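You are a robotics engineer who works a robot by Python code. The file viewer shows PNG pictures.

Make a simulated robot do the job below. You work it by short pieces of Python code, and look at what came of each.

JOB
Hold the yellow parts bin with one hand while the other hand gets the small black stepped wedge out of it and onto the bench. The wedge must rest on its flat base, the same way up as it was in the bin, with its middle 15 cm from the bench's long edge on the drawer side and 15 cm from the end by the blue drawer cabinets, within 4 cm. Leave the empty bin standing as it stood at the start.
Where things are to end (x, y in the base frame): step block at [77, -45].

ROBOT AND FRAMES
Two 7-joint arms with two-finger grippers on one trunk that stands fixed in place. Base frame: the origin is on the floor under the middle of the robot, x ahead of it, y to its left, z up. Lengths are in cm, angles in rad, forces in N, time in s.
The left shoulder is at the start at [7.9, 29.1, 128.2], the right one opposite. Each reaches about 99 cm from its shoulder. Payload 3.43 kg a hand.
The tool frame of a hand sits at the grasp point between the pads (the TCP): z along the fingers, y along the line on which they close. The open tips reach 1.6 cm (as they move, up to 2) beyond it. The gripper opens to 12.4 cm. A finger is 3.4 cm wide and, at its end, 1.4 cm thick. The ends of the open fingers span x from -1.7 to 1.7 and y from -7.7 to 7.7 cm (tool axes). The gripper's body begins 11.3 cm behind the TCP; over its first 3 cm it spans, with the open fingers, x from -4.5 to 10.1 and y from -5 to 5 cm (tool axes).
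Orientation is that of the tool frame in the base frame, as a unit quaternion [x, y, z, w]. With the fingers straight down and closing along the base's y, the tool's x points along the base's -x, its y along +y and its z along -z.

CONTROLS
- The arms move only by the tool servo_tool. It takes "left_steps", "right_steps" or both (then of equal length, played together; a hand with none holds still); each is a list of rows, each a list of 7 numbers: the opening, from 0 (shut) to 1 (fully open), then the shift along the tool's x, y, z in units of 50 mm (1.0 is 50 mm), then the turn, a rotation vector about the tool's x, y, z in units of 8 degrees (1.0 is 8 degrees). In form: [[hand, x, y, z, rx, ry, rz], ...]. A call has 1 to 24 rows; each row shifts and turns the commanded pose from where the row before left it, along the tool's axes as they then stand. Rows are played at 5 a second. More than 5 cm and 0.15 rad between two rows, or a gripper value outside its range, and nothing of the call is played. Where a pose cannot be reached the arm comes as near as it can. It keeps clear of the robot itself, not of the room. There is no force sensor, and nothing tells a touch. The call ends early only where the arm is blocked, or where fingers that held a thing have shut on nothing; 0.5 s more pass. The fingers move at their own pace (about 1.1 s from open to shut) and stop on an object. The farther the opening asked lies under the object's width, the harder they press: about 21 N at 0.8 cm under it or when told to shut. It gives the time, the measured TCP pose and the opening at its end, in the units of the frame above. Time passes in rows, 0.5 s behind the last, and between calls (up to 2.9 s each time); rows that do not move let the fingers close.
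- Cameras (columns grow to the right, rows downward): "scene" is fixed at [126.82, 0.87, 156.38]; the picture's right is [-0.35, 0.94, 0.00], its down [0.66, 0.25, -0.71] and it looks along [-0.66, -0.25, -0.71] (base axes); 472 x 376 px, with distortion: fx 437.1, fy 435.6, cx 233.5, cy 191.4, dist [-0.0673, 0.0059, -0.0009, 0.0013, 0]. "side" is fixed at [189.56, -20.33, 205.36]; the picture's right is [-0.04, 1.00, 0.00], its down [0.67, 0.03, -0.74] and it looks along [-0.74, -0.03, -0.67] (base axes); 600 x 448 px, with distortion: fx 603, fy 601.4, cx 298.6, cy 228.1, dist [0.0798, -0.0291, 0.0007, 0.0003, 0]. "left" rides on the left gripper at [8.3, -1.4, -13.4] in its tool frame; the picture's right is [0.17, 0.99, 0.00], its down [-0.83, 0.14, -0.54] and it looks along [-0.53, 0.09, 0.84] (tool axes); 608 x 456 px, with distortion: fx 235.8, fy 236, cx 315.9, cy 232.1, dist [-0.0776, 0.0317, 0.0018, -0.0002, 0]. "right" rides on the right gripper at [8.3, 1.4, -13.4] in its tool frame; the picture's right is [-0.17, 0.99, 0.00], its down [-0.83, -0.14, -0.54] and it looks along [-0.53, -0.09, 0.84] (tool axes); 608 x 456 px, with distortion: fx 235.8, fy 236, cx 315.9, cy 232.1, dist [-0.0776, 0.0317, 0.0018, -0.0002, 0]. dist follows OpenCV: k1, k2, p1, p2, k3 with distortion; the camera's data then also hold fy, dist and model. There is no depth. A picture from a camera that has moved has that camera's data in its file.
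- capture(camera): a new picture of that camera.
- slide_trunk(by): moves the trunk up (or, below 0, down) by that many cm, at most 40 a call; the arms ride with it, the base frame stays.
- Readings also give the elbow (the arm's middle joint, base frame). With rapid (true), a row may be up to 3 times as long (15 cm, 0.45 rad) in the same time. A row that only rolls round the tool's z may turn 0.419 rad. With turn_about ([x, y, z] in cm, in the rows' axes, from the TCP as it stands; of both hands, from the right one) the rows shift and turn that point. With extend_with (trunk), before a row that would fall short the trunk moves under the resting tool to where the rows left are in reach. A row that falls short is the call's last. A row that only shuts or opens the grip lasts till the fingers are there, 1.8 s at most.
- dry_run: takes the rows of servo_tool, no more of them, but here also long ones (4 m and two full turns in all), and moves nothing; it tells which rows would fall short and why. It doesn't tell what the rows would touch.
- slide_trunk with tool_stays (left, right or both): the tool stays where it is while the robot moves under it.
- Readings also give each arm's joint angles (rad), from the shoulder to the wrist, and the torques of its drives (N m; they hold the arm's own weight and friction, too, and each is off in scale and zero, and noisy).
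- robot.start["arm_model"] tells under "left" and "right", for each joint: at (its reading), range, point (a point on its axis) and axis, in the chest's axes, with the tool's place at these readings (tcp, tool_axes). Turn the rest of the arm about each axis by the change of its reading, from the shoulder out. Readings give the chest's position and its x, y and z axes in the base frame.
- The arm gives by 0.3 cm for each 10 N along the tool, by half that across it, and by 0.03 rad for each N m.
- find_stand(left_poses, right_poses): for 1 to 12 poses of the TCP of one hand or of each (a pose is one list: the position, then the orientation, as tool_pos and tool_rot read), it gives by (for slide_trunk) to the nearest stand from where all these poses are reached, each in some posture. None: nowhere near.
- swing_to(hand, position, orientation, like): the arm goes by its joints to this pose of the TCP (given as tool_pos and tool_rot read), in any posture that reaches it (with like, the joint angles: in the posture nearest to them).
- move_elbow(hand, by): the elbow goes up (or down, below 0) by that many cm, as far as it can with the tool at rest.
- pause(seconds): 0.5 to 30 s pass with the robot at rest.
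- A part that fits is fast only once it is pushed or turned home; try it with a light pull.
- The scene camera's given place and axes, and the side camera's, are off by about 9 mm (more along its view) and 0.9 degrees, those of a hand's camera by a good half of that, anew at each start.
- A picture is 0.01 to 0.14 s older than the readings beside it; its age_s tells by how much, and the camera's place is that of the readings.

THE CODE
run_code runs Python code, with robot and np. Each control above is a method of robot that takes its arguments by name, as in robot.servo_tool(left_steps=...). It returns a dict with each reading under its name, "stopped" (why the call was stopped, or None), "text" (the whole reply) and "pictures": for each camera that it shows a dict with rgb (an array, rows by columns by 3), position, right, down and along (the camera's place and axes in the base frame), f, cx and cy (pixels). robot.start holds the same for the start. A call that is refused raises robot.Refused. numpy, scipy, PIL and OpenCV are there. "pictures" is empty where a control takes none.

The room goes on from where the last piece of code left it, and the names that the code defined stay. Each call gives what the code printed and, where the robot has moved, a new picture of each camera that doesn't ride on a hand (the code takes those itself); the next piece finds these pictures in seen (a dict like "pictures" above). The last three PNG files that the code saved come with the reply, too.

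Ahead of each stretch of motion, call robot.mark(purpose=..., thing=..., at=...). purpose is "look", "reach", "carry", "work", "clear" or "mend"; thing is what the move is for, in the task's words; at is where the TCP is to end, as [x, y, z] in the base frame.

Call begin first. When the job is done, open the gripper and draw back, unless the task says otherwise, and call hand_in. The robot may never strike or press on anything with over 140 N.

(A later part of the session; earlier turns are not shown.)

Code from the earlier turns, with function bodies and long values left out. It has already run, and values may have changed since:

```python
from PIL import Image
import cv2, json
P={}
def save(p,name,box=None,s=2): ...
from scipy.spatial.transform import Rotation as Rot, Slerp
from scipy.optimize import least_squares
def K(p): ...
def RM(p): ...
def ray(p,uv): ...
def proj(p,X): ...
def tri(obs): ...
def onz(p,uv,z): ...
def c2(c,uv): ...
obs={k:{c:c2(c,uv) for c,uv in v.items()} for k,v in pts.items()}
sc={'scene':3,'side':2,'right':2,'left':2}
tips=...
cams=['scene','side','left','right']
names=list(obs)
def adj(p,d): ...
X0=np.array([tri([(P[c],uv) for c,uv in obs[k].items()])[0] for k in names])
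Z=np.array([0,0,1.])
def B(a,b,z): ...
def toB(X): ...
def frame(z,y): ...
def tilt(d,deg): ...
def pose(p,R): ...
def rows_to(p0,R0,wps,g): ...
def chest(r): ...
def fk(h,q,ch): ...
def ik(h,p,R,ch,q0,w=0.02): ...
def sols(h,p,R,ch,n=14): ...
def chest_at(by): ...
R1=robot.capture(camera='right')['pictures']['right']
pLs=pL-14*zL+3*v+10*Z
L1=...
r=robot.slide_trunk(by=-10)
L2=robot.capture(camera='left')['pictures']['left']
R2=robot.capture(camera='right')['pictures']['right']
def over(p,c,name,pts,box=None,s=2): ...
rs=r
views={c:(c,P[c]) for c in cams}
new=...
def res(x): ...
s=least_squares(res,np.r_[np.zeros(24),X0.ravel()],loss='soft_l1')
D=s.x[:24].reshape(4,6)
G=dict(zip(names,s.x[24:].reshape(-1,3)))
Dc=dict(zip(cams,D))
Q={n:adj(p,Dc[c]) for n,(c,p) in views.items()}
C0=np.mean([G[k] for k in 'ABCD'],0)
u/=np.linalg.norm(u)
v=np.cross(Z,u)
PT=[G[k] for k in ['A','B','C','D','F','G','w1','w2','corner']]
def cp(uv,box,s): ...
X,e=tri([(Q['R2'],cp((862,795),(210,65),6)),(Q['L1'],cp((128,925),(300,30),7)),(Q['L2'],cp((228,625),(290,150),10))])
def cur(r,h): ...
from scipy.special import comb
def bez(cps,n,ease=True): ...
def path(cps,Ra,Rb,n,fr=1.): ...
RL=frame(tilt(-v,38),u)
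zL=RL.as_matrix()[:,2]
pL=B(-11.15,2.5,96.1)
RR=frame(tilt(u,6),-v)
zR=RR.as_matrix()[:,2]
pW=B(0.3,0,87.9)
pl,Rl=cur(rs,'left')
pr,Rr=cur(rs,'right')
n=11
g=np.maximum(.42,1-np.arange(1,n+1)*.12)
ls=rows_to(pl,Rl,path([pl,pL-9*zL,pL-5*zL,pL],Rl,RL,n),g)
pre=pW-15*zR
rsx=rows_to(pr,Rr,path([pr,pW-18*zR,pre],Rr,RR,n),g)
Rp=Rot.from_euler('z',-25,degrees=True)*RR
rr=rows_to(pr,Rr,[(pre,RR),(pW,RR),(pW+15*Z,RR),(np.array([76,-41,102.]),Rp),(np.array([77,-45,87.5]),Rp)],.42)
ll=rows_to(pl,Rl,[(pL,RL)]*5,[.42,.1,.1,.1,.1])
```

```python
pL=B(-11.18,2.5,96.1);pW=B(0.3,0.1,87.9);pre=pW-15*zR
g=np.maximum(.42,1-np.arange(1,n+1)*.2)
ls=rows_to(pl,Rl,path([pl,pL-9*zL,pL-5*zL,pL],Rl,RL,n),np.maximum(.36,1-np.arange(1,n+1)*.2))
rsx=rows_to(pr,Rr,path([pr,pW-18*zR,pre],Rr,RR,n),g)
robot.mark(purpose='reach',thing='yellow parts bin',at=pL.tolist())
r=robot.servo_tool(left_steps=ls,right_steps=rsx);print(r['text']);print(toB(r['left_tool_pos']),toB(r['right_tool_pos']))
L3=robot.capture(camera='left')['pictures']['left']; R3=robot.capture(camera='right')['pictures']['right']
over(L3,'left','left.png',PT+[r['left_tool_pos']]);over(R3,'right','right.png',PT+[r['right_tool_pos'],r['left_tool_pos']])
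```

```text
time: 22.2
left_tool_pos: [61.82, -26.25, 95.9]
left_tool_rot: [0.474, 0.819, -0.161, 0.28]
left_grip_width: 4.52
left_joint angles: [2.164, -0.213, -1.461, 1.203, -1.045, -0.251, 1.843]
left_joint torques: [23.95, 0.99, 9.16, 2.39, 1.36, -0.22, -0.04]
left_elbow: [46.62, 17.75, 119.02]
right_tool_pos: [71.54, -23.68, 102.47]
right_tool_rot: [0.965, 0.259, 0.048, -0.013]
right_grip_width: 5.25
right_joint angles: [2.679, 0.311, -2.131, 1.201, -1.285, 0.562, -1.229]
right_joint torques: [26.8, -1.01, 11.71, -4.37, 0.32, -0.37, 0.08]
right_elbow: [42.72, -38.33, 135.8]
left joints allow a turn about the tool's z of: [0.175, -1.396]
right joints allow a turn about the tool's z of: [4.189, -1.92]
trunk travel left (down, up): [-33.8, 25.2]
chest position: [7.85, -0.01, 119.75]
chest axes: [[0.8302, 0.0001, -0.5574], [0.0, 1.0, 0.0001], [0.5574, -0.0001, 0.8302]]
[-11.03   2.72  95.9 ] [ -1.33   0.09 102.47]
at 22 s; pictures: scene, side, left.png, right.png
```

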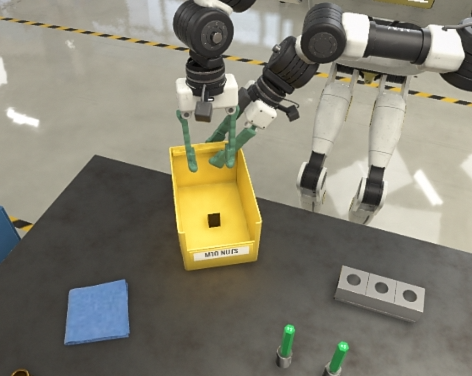

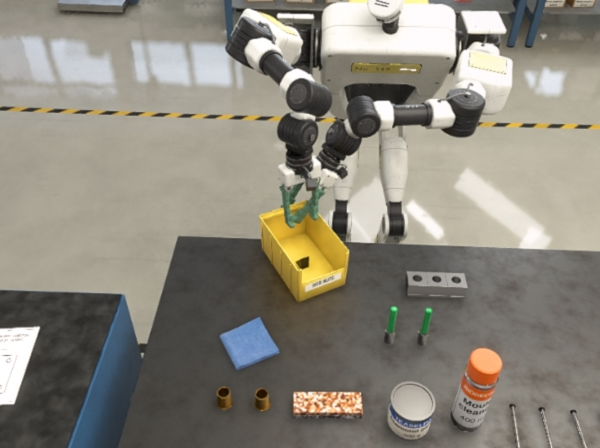

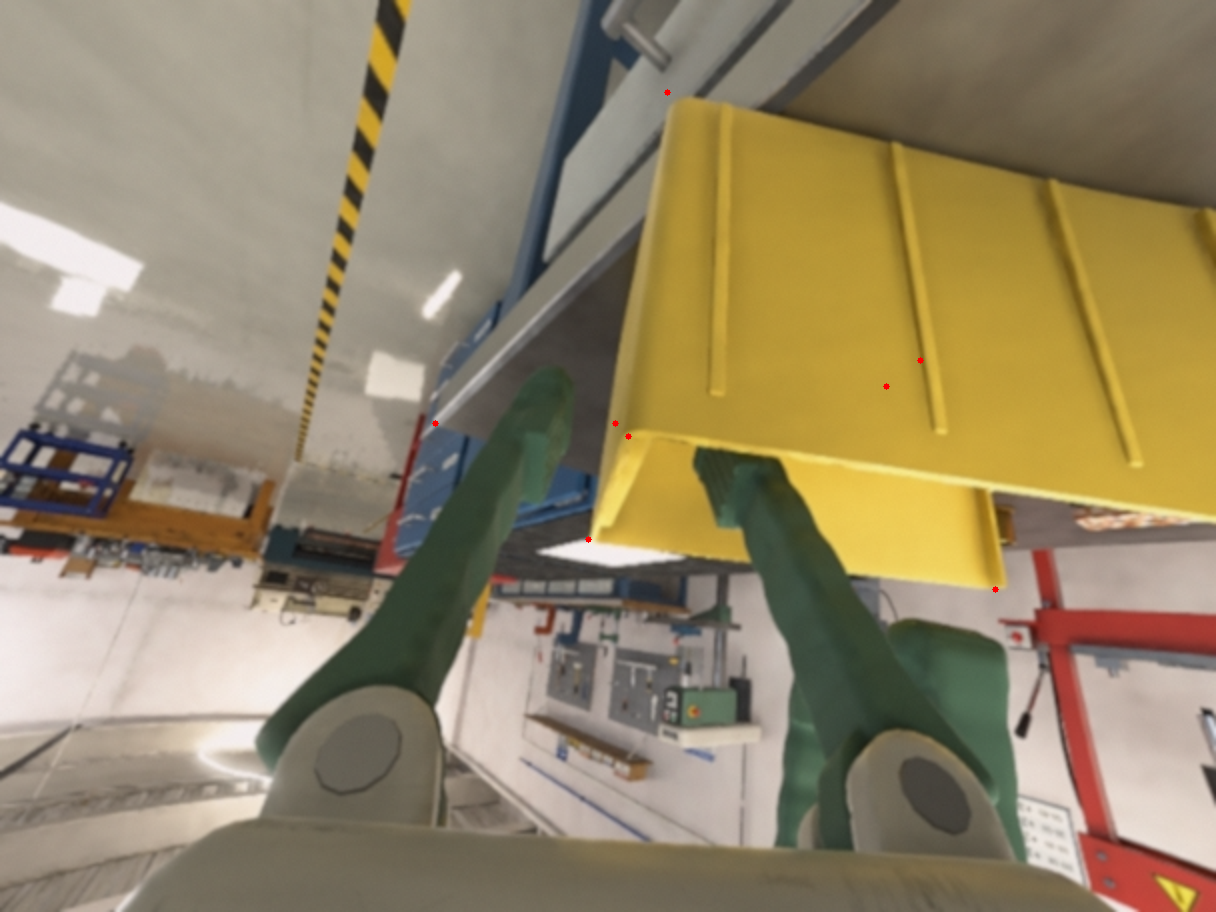

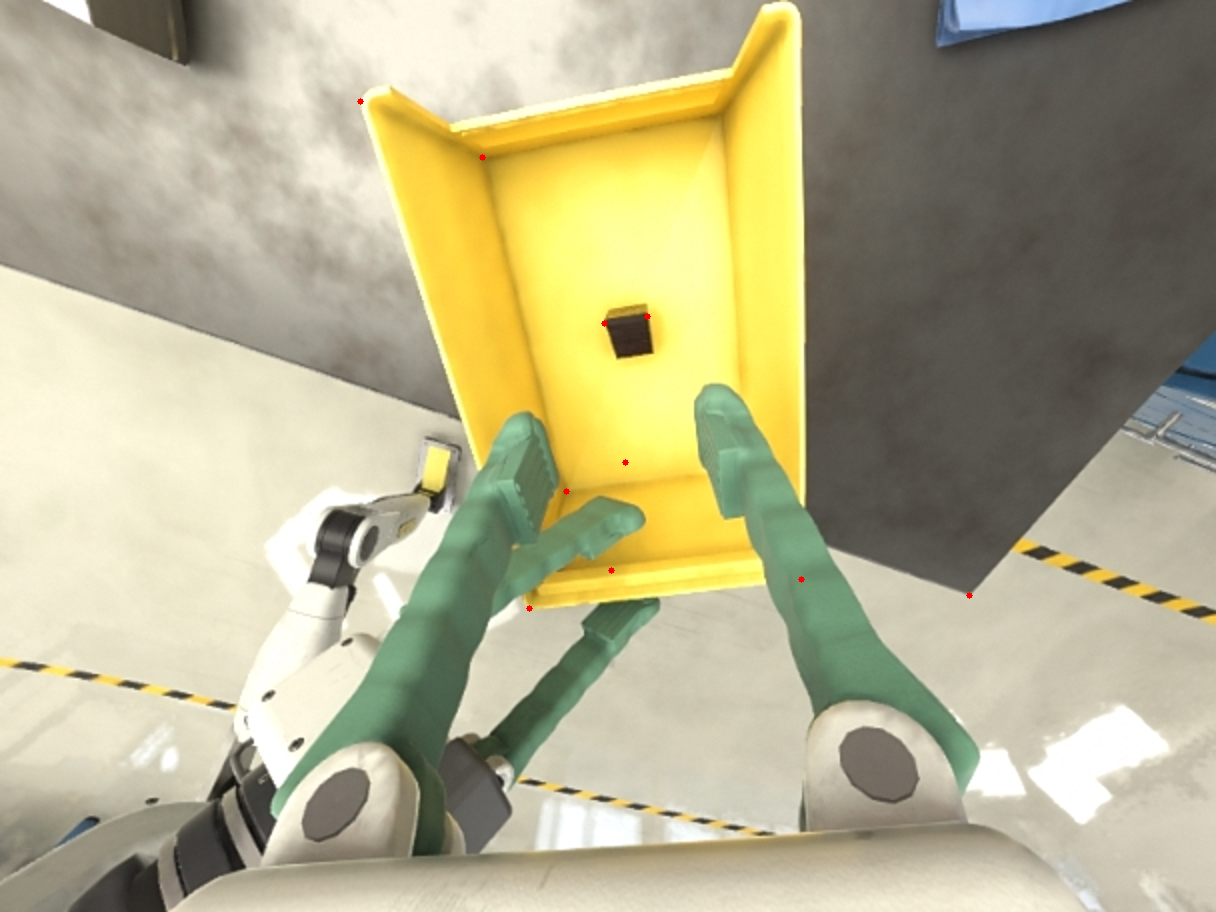

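```python
robot.mark(purpose='reach',thing='yellow parts bin',at=pL.tolist())
r=robot.servo_tool(left_steps=[[0,0,0,0,0,0,0]]);print(r['text']);print(toB(r['left_tool_pos']),toB(r['right_tool_pos']))
L4=robot.capture(camera='left')['pictures']['left']; r=robot.capture(camera='right');R4=r['pictures']['right'];print(r['text'])
over(L4,'left','left.png',PT);over(R4,'right','right.png',PT,(230,120,410,330),5)
```

```text
time: 23.1
left_tool_pos: [61.81, -26.27, 95.86]
left_tool_rot: [0.477, 0.818, -0.159, 0.28]
left_grip_width: 0.32
left_joint angles: [2.164, -0.213, -1.463, 1.203, -1.044, -0.251, 1.84]
left_joint torques: [24.82, 0.29, 9.11, 2.21, 1.26, -0.12, 0.02]
left_elbow: [46.51, 17.92, 118.89]
right_tool_pos: [71.53, -23.67, 102.48]
right_tool_rot: [0.965, 0.259, 0.049, -0.013]
right_grip_width: 5.25
right_joint angles: [2.679, 0.311, -2.131, 1.203, -1.285, 0.562, -1.229]
right_joint torques: [26.86, -1.54, 11.3, -4.76, 0.24, -0.24, 0.06]
right_elbow: [43.07, -38.28, 135.62]
left joints allow a turn about the tool's z of: [0.175, -1.396]
trunk travel left (down, up): [-33.8, 25.2]
chest position: [7.86, -0.01, 119.75]
chest axes: [[0.8302, 0.0, -0.5575], [0.0, 1.0, 0.0], [0.5575, 0.0, 0.8302]]
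[-11.05   2.71  95.86] [ -1.33   0.1  102.48]
taken
at 23 s; pictures: scene, side, left.png, right.png
```

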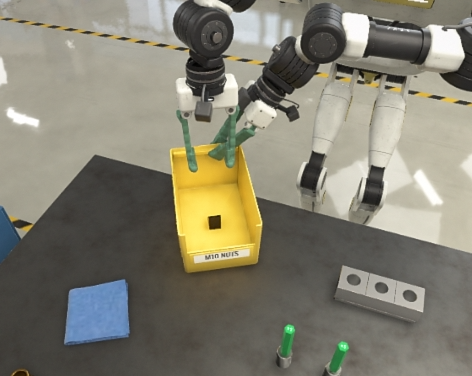

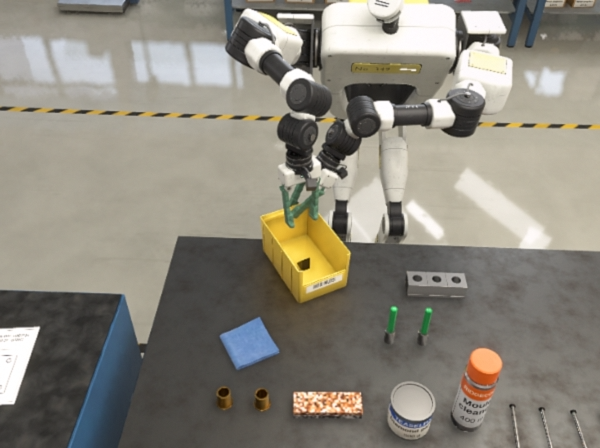

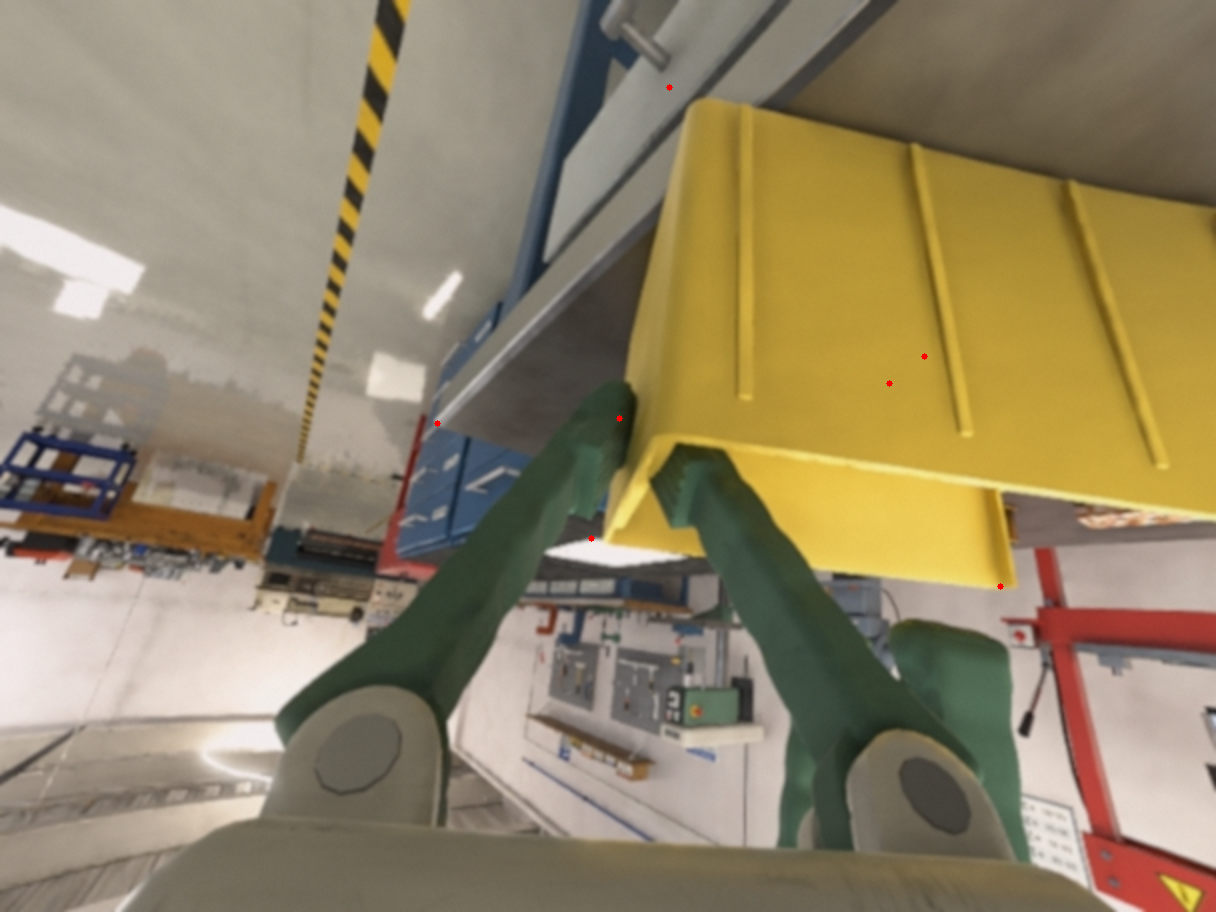

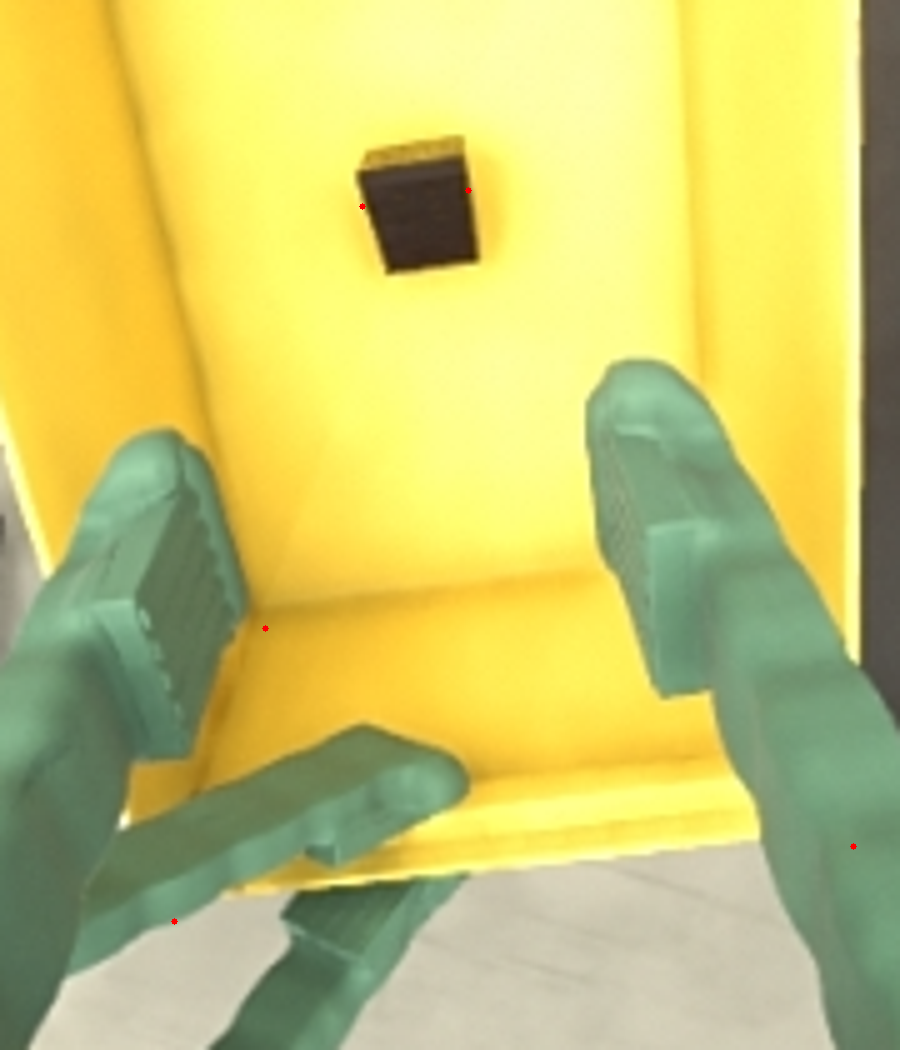

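```python
q4=adj(R4,Dc['right'])
top=[toB(onz(q4,cp(uv,(230,120),5),89.72)) for uv in [(357,172),(464,154)]];print(top)
print([toB(onz(q4,cp(uv,(230,120),5),85.45)) for uv in [(368,150),(463,135)]],[toB(onz(q4,cp(uv,(230,120),5),85.9)) for uv in [(386,273),(480,261)]])
wt=np.mean(top,0);pW=B(wt[0]-1.35,wt[1],88.3)
pr=np.array([71.53,-23.67,102.48]);Rr=Rot.from_quat([0.965,0.259,0.049,-0.013])
rsx=rows_to(pr,Rr,path([pr,pW-7*zR,pW],Rr,RR,10),.42)
d=robot.dry_run(right_steps=rsx)['text'];print(d)
if 'every row' in d:
    robot.mark(purpose='reach',thing='black stepped wedge',at=pW.tolist())
    r=robot.servo_tool(right_steps=rsx);print(r['text']);print(toB(r['left_tool_pos']),toB(r['right_tool_pos']),toB(pW))
    R5=robot.capture(camera='right')['pictures']['right'];save(R5,'right.png')
    save(robot.capture(camera='scene')['pictures']['scene'],'scene.png',(140,80,320,290),5)
    save(robot.capture(camera='left')['pictures']['left'],'left.png')
```

```text
[array([ 2.18,  1.2 , 89.72]), array([ 2.19, -1.22, 89.72])]
[array([ 2.13,  1.25, 85.45]), array([ 2.12, -1.21, 85.45])] [array([-0.98,  1.31, 85.9 ]), array([-1.05, -1.18, 85.9 ])]
every row is in reach
time: 25.6
left_tool_pos: [61.81, -26.28, 95.86]
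left_tool_rot: [0.477, 0.818, -0.16, 0.279]
left_grip_width: 0.32
left_joint angles: [2.164, -0.213, -1.463, 1.203, -1.044, -0.251, 1.838]
left_joint torques: [24.57, 0.4, 9.35, 1.77, 1.15, 0.01, 0.12]
left_elbow: [46.51, 17.92, 118.89]
right_tool_pos: [73.43, -22.48, 88.32]
right_tool_rot: [0.964, 0.259, 0.052, -0.013]
right_grip_width: 5.25
right_joint angles: [2.433, 0.295, -2.135, 1.161, -1.117, 0.389, -1.183]
right_joint torques: [28.49, -0.65, 11.58, -3.56, 0.37, -0.39, 0.01]
right_elbow: [46.19, -37.77, 126.95]
right joints allow a turn about the tool's z of: [4.363, -2.094]
trunk travel left (down, up): [-33.8, 25.2]
chest position: [7.85, 0.0, 119.75]
chest axes: [[0.8302, 0.0, -0.5574], [0.0, 1.0, 0.0], [0.5574, 0.0, 0.8302]]
[-11.06   2.7   95.86] [ 0.91  0.18 88.32] [ 0.83 -0.01 88.3 ]
at 26 s; pictures: scene, side, right.png, scene.png, left.png
```

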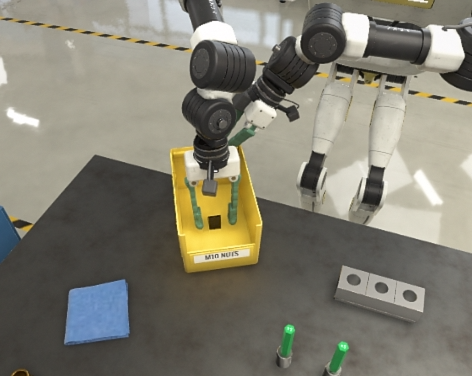

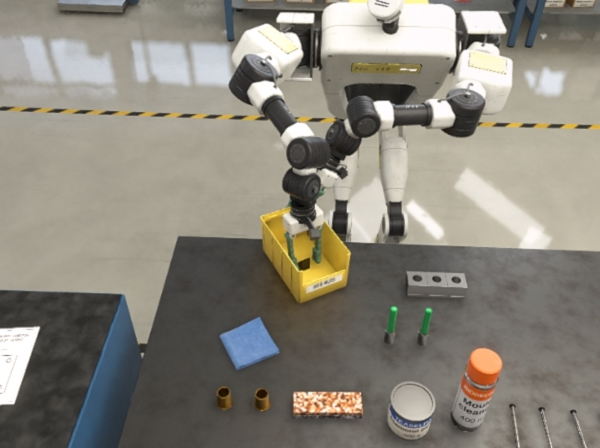

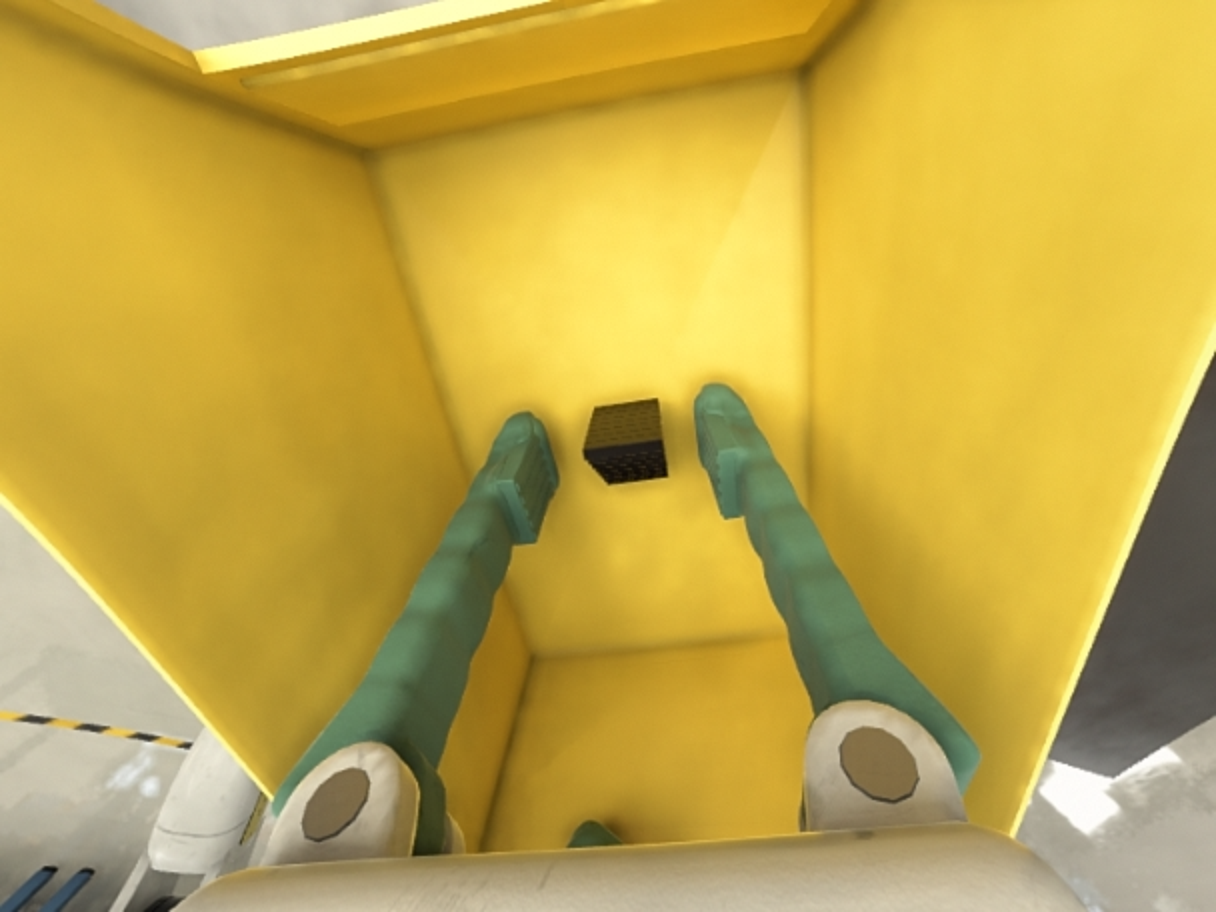

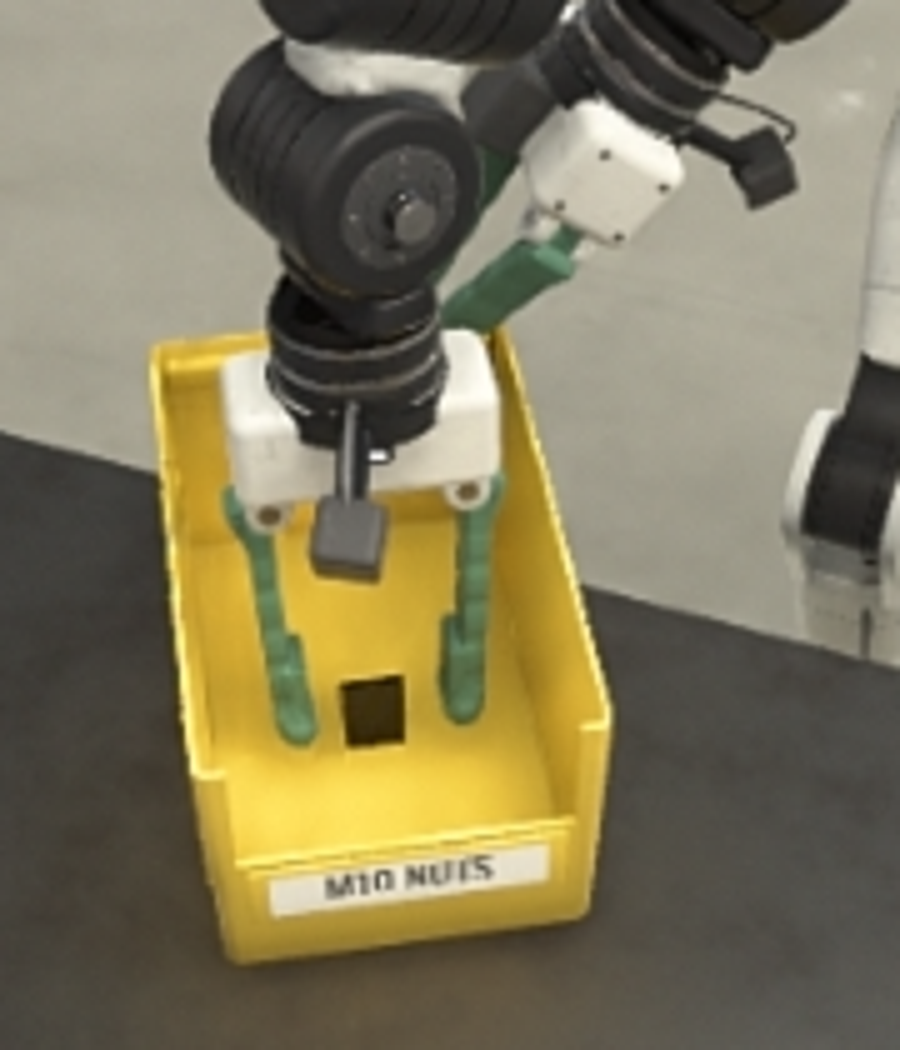

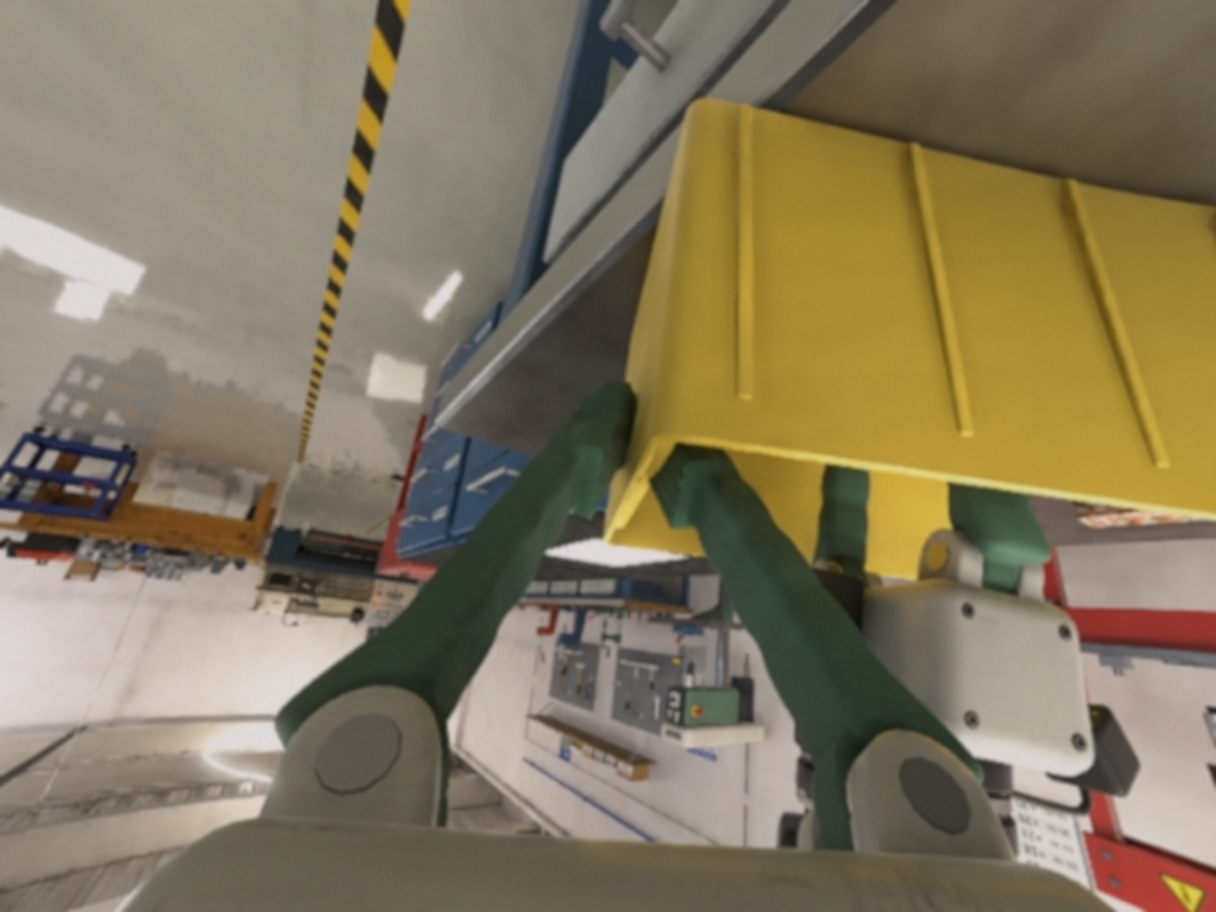

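```python
robot.mark(purpose='reach',thing='black stepped wedge',at=pW.tolist())
r=robot.servo_tool(right_steps=[[0,0,0,0,0,0,0]]);print(r['text']);rg=r
R6=robot.capture(camera='right')['pictures']['right'];save(R6,'right.png',(240,160,390,290),7)
save(robot.capture(camera='scene')['pictures']['scene'],'scene.png',(170,170,270,280),8)
pr,Rr=cur(r,'right')
pP=np.array([77.2,-44.9,pr[2]-0.3]);Rp=Rot.from_euler('z',-20,degrees=True)*Rr
from scipy.interpolate import BSpline
def bsp(cps,n):
    cps=np.array(cps,float);m=len(cps);kn=np.r_[0,0,np.linspace(0,1,m-1),1,1];c=BSpline(kn,cps,2)(np.linspace(0,1,600))
    L=np.r_[0,np.cumsum(np.linalg.norm(np.diff(c,axis=0),axis=1))];s=np.arange(1,n+1)/n;s=.3*s+.7*(3*s**2-2*s**3)
    return np.array([np.interp(s*L[-1],L,c[:,j]) for j in range(3)]).T,s
ps,s=bsp([pr,pr+9*Z,B(.3,-.3,104.5),B(-3.5,-12,104.5),[76.8,-44.9,101.5],pP+1.5*Z],22)
sl=Slerp([0,1],Rot.concatenate([Rr,Rp]))
wp=[(p,sl(np.clip((k-.3)/.5,0,1))) for p,k in zip(ps,s)]
print(np.array([toB(p) for p in ps]))
carry=rows_to(pr,Rr,wp,0)
print(robot.dry_run(right_steps=carry+rows_to(*wp[-1],[(pP-.5*Z,Rp)],0))['text'])
```

```text
time: 26.5
left_tool_pos: [61.81, -26.28, 95.86]
left_tool_rot: [0.477, 0.818, -0.16, 0.279]
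left_grip_width: 0.32
left_joint angles: [2.164, -0.213, -1.463, 1.203, -1.044, -0.251, 1.838]
left_joint torques: [24.44, 0.21, 9.15, 2.04, 1.08, 0.03, 0.15]
left_elbow: [46.51, 17.92, 118.89]
right_tool_pos: [73.44, -22.51, 88.36]
right_tool_rot: [0.964, 0.259, 0.052, -0.013]
right_grip_width: 2.48
right_joint angles: [2.435, 0.295, -2.133, 1.161, -1.117, 0.389, -1.183]
right_joint torques: [28.88, -0.91, 11.94, -3.57, 0.24, -0.28, 0.06]
right_elbow: [46.19, -37.77, 126.95]
right joints allow a turn about the tool's z of: [4.363, -2.094]
trunk travel left (down, up): [-33.8, 25.2]
chest position: [7.86, -0.01, 119.75]
chest axes: [[0.8302, 0.0, -0.5575], [0.0, 1.0, 0.0001], [0.5575, 0.0, 0.8302]]
[[  0.9    0.15  89.2 ]
 [  0.9    0.15  90.41]
 [  0.89   0.14  91.96]
 [  0.87   0.13  93.8 ]
 [  0.83   0.1   95.9 ]
 [  0.76   0.04  98.23]
 [  0.62  -0.06 100.73]
 [  0.16  -1.02 103.09]
 [ -0.68  -3.37 104.23]
 [ -1.57  -6.05 104.5 ]
 [ -2.48  -8.78 104.42]
 [ -3.45 -11.49 104.15]
 [ -4.46 -14.1  103.67]
 [ -5.49 -16.57 102.96]
 [ -6.32 -18.55 101.44]
 [ -6.76 -19.71  99.27]
 [ -6.97 -20.37  97.05]
 [ -7.06 -20.74  94.98]
 [ -7.09 -20.94  93.15]
 [ -7.08 -21.05  91.61]
 [ -7.06 -21.1   90.4 ]
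 [ -7.04 -21.12  89.56]]
every row is in reach
at 27 s; pictures: scene, side, right.png, scene.png
```

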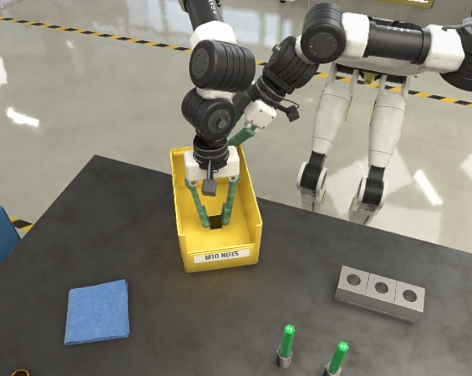

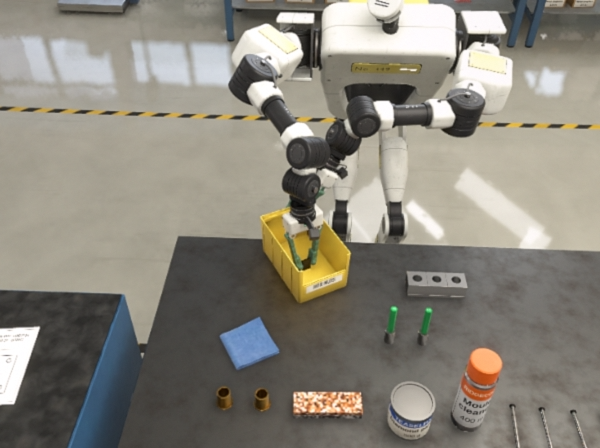

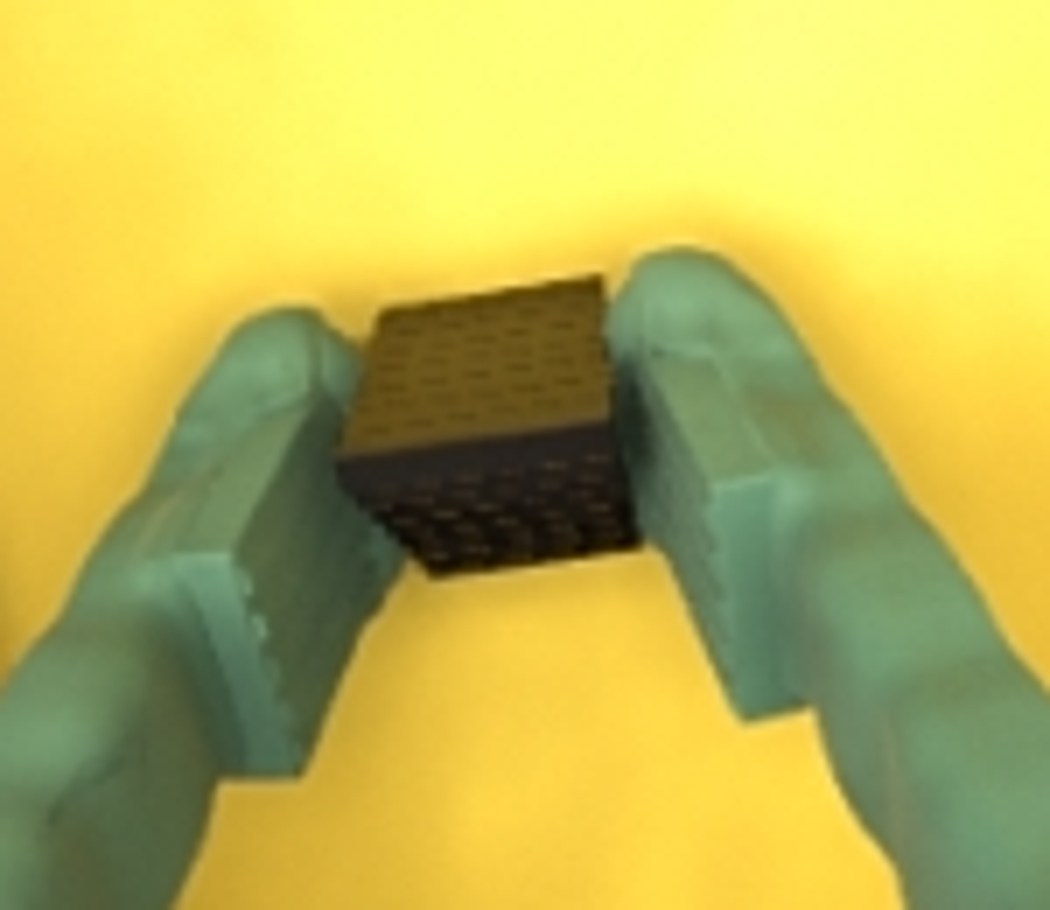

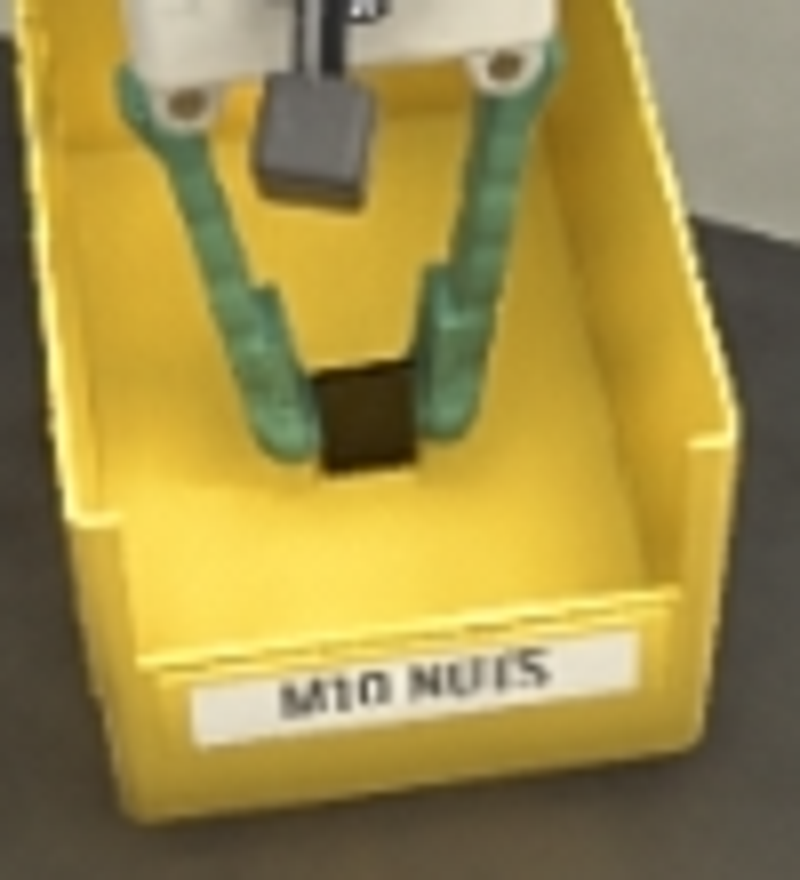

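```python
robot.mark(purpose='carry',thing='black stepped wedge',at=pP.tolist())
r=robot.servo_tool(right_steps=carry);print(r['text']);rc=r
R7=robot.capture(camera='right')['pictures']['right'];save(R7,'right.png',(240,160,390,290),7);over(R7,'right','right2.png',[G['corner'],G['H']+.75*u,G['E']+.75*u,[77,-45,85.1]])
save(robot.capture(camera='scene')['pictures']['scene'],'scene.png',(70,130,170,240),8)
pc,Rc=cur(r,'right');print('wedge up',(Rc*Rr.inv()).apply(Z)*57.3)
```

```text
time: 28.1
left_tool_pos: [61.8, -26.27, 95.86]
left_tool_rot: [0.476, 0.818, -0.16, 0.281]
left_grip_width: 0.32
left_joint angles: [2.166, -0.213, -1.463, 1.201, -1.044, -0.251, 1.838]
left_joint torques: [24.62, -0.21, 9.08, 2.34, 0.83, 0.18, 0.09]
left_elbow: [46.51, 17.92, 118.89]
right_tool_pos: [73.32, -22.77, 99.46]
right_tool_rot: [0.964, 0.259, 0.053, -0.014]
right_grip_width: 0.0
right_joint angles: [2.618, 0.271, -2.152, 1.131, -1.234, 0.552, -1.232]
right_joint torques: [27.02, -0.89, 10.66, -4.68, 0.24, -0.29, 0.06]
right_elbow: [44.56, -36.58, 133.66]
right joints allow a turn about the tool's z of: [4.363, -1.92]
trunk travel left (down, up): [-33.8, 25.2]
chest position: [7.84, 0.05, 119.66]
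chest axes: [[0.8302, 0.0, -0.5574], [0.0, 1.0, 0.0], [0.5574, 0.0, 0.8302]]
stopped in row 7 (right hand): the held thing left the tool; the commanded pose is now the measured one
wedge up [-0.08 -0.14 57.3 ]
at 28 s; pictures: scene, side, right.png, right2.png, scene.png
```

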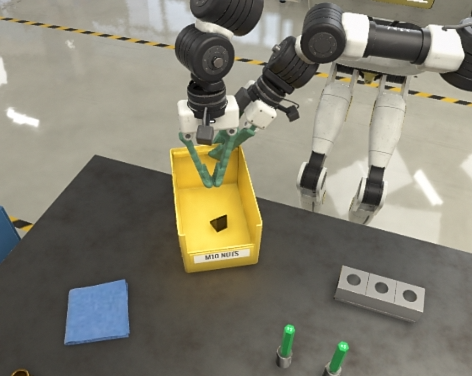

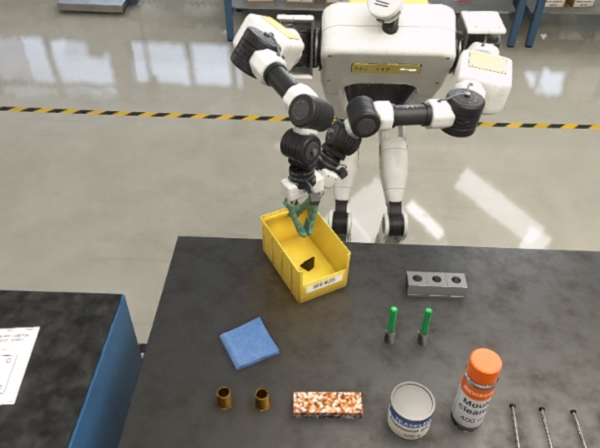

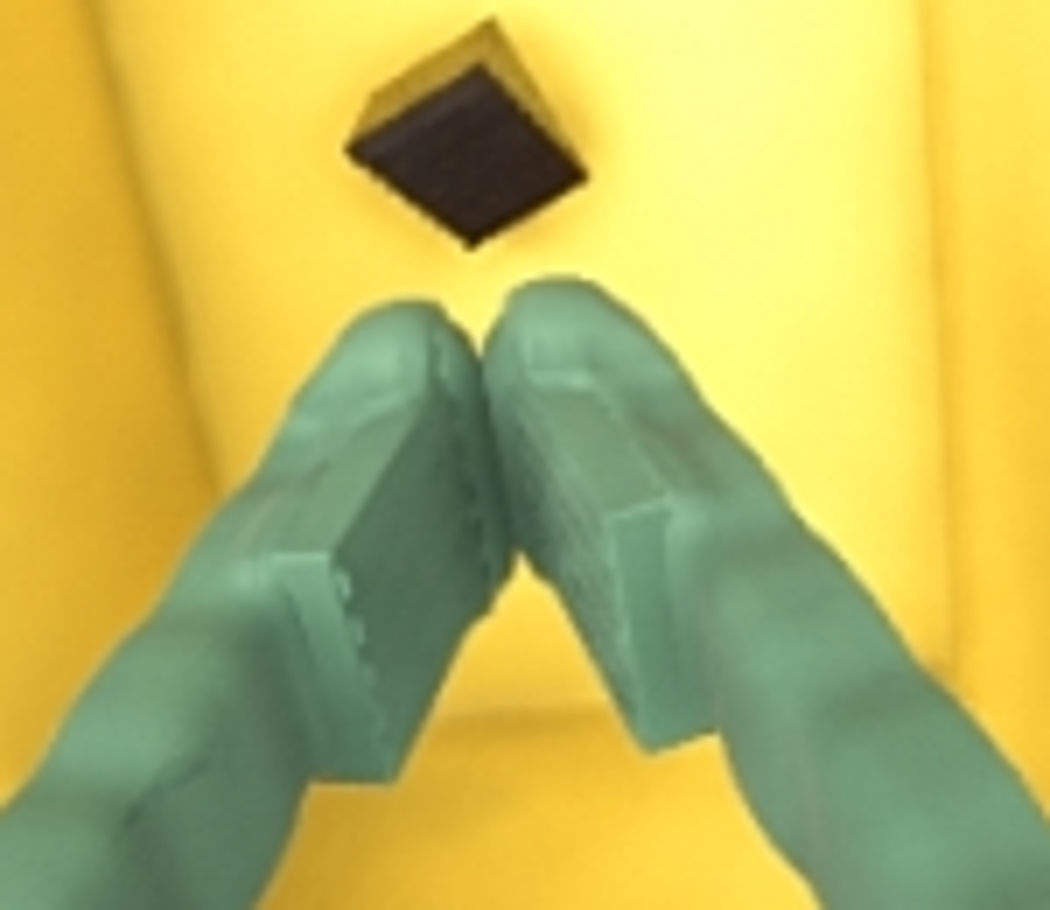

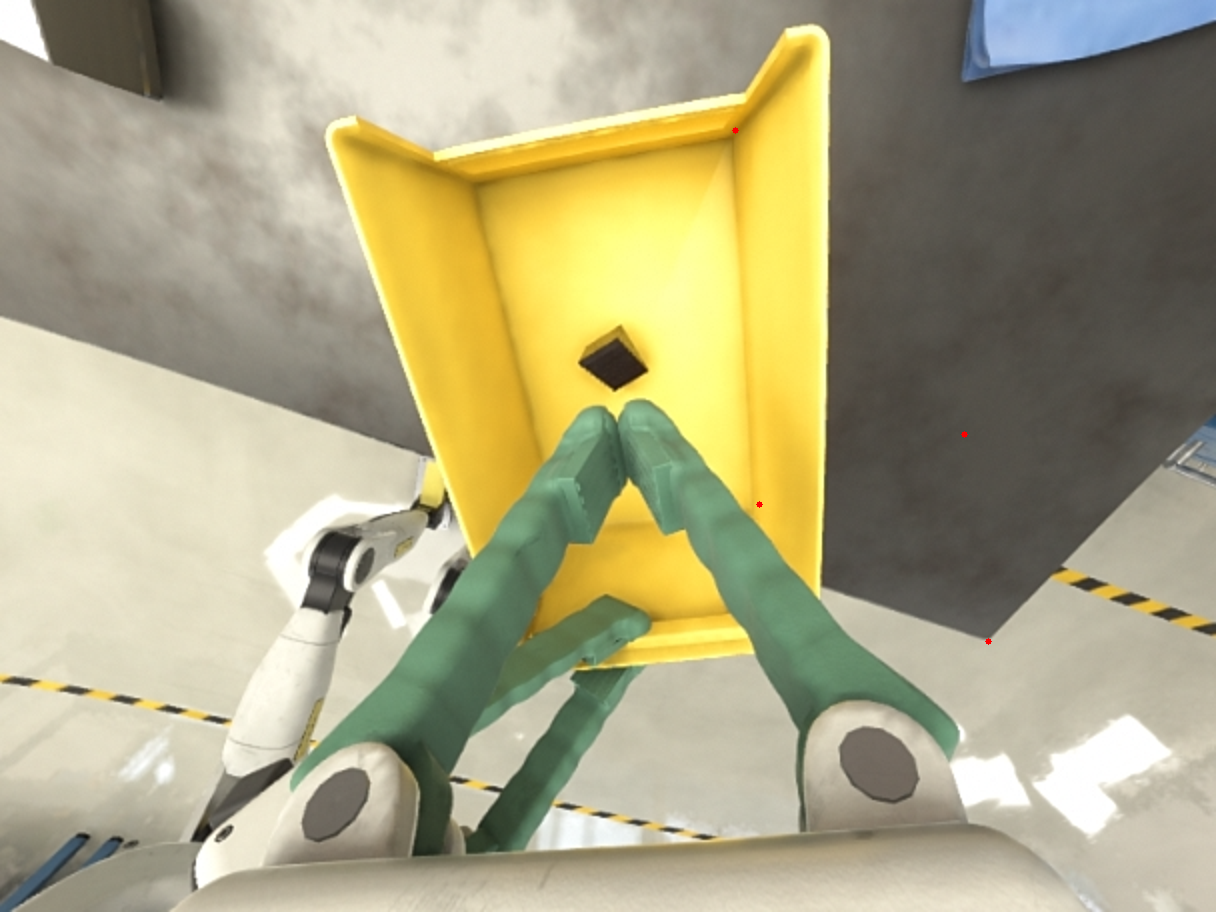

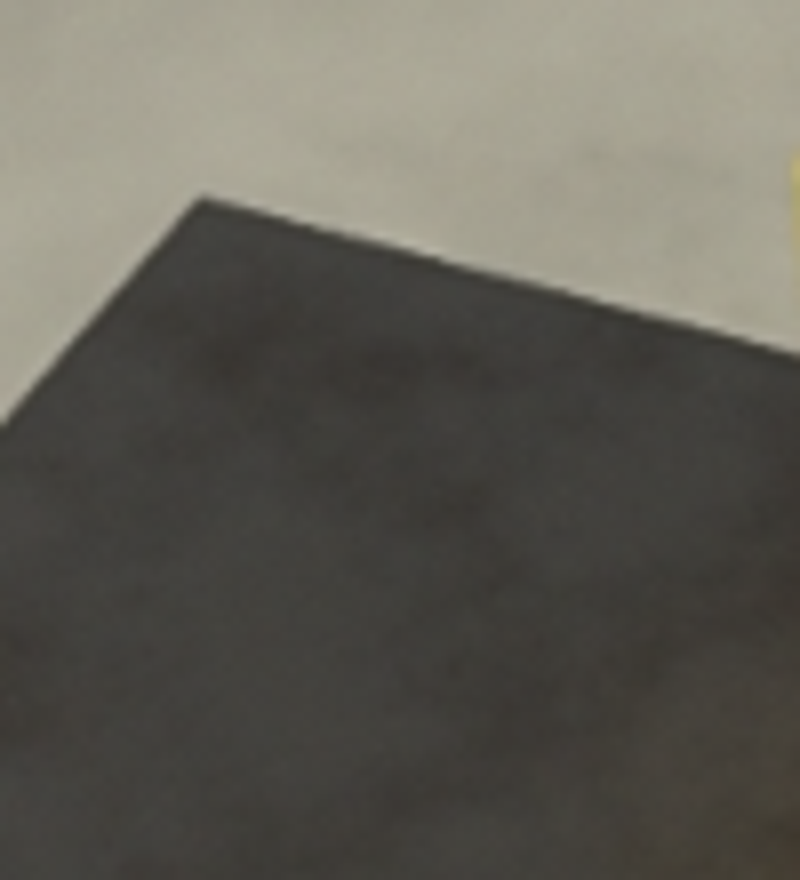

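```python
q7=adj(R7,Dc['right'])
o7=[((345,150),(1.55,1.23,4.3)),((480,63),(1.55,-1.23,4.3)),((493,15),(1.55,-1.23,0)),((372,92),(1.55,1.23,0)),((470,251),(-1.55,1.23,.5)),((590,178),(-1.55,-1.23,.5))]
def wpts(x,L): return B(x[0],x[1],x[3])+Rot.from_euler('z',x[2],degrees=True).apply(L)
def fitw(q,o,box,s,x0):
    f=lambda x: np.r_[(proj(q,wpts(x,[b for a,b in o]))-[cp(a,box,s) for a,b in o]).ravel(),(x[3]-x0[3])*5]
    return least_squares(f,x0)
s7=fitw(q7,o7,(240,160),7,[1,0,50,85.42]);print(s7.x,s7.fun)
W=wpts(s7.x,[b for a,b in o7]);print([toB(w) for w in W])
over(seen['scene'],'scene','scene.png',W,(195,200,245,245),16);over(seen['side'],'side','side.png',W,(285,245,330,285),16)
q6=adj(R6,Dc['right'])
o6=[((335,462),(1.55,1.23,4.3)),((611,420),(1.55,-1.23,4.3)),((603,274),(1.55,-1.23,0)),((379,311),(1.55,1.23,0)),((430,579),(-1.55,1.23,.5)),((643,547),(-1.55,-1.23,.5))]
s6=fitw(q6,o6,(240,160),7,[1,0,30,85.42]);print(s6.x,s6.fun)
save(L3,'left.png',(230,170,540,440),4)
```

```text
[ 1.23  1.01 52.73 85.44] [-0.3   0.31  0.2   0.26  0.12  0.12  0.29  0.01 -0.1  -0.52 -0.2  -0.31
  0.1 ]
[array([ 2.18,  2.75, 89.74]), array([ 3.13,  0.48, 89.74]), array([ 3.13,  0.48, 85.44]), array([ 2.18,  2.75, 85.44]), array([-0.68,  1.55, 85.94]), array([ 0.27, -0.72, 85.94])]
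[ 0.51  0.2  30.19 85.45] [-0.38  0.99 -0.02  1.25 -0.15 -0.24  0.5  -0.74  0.3  -1.22 -0.12 -0.78
  0.17]
at 28 s; pictures: scene.png, side.png, left.png
```

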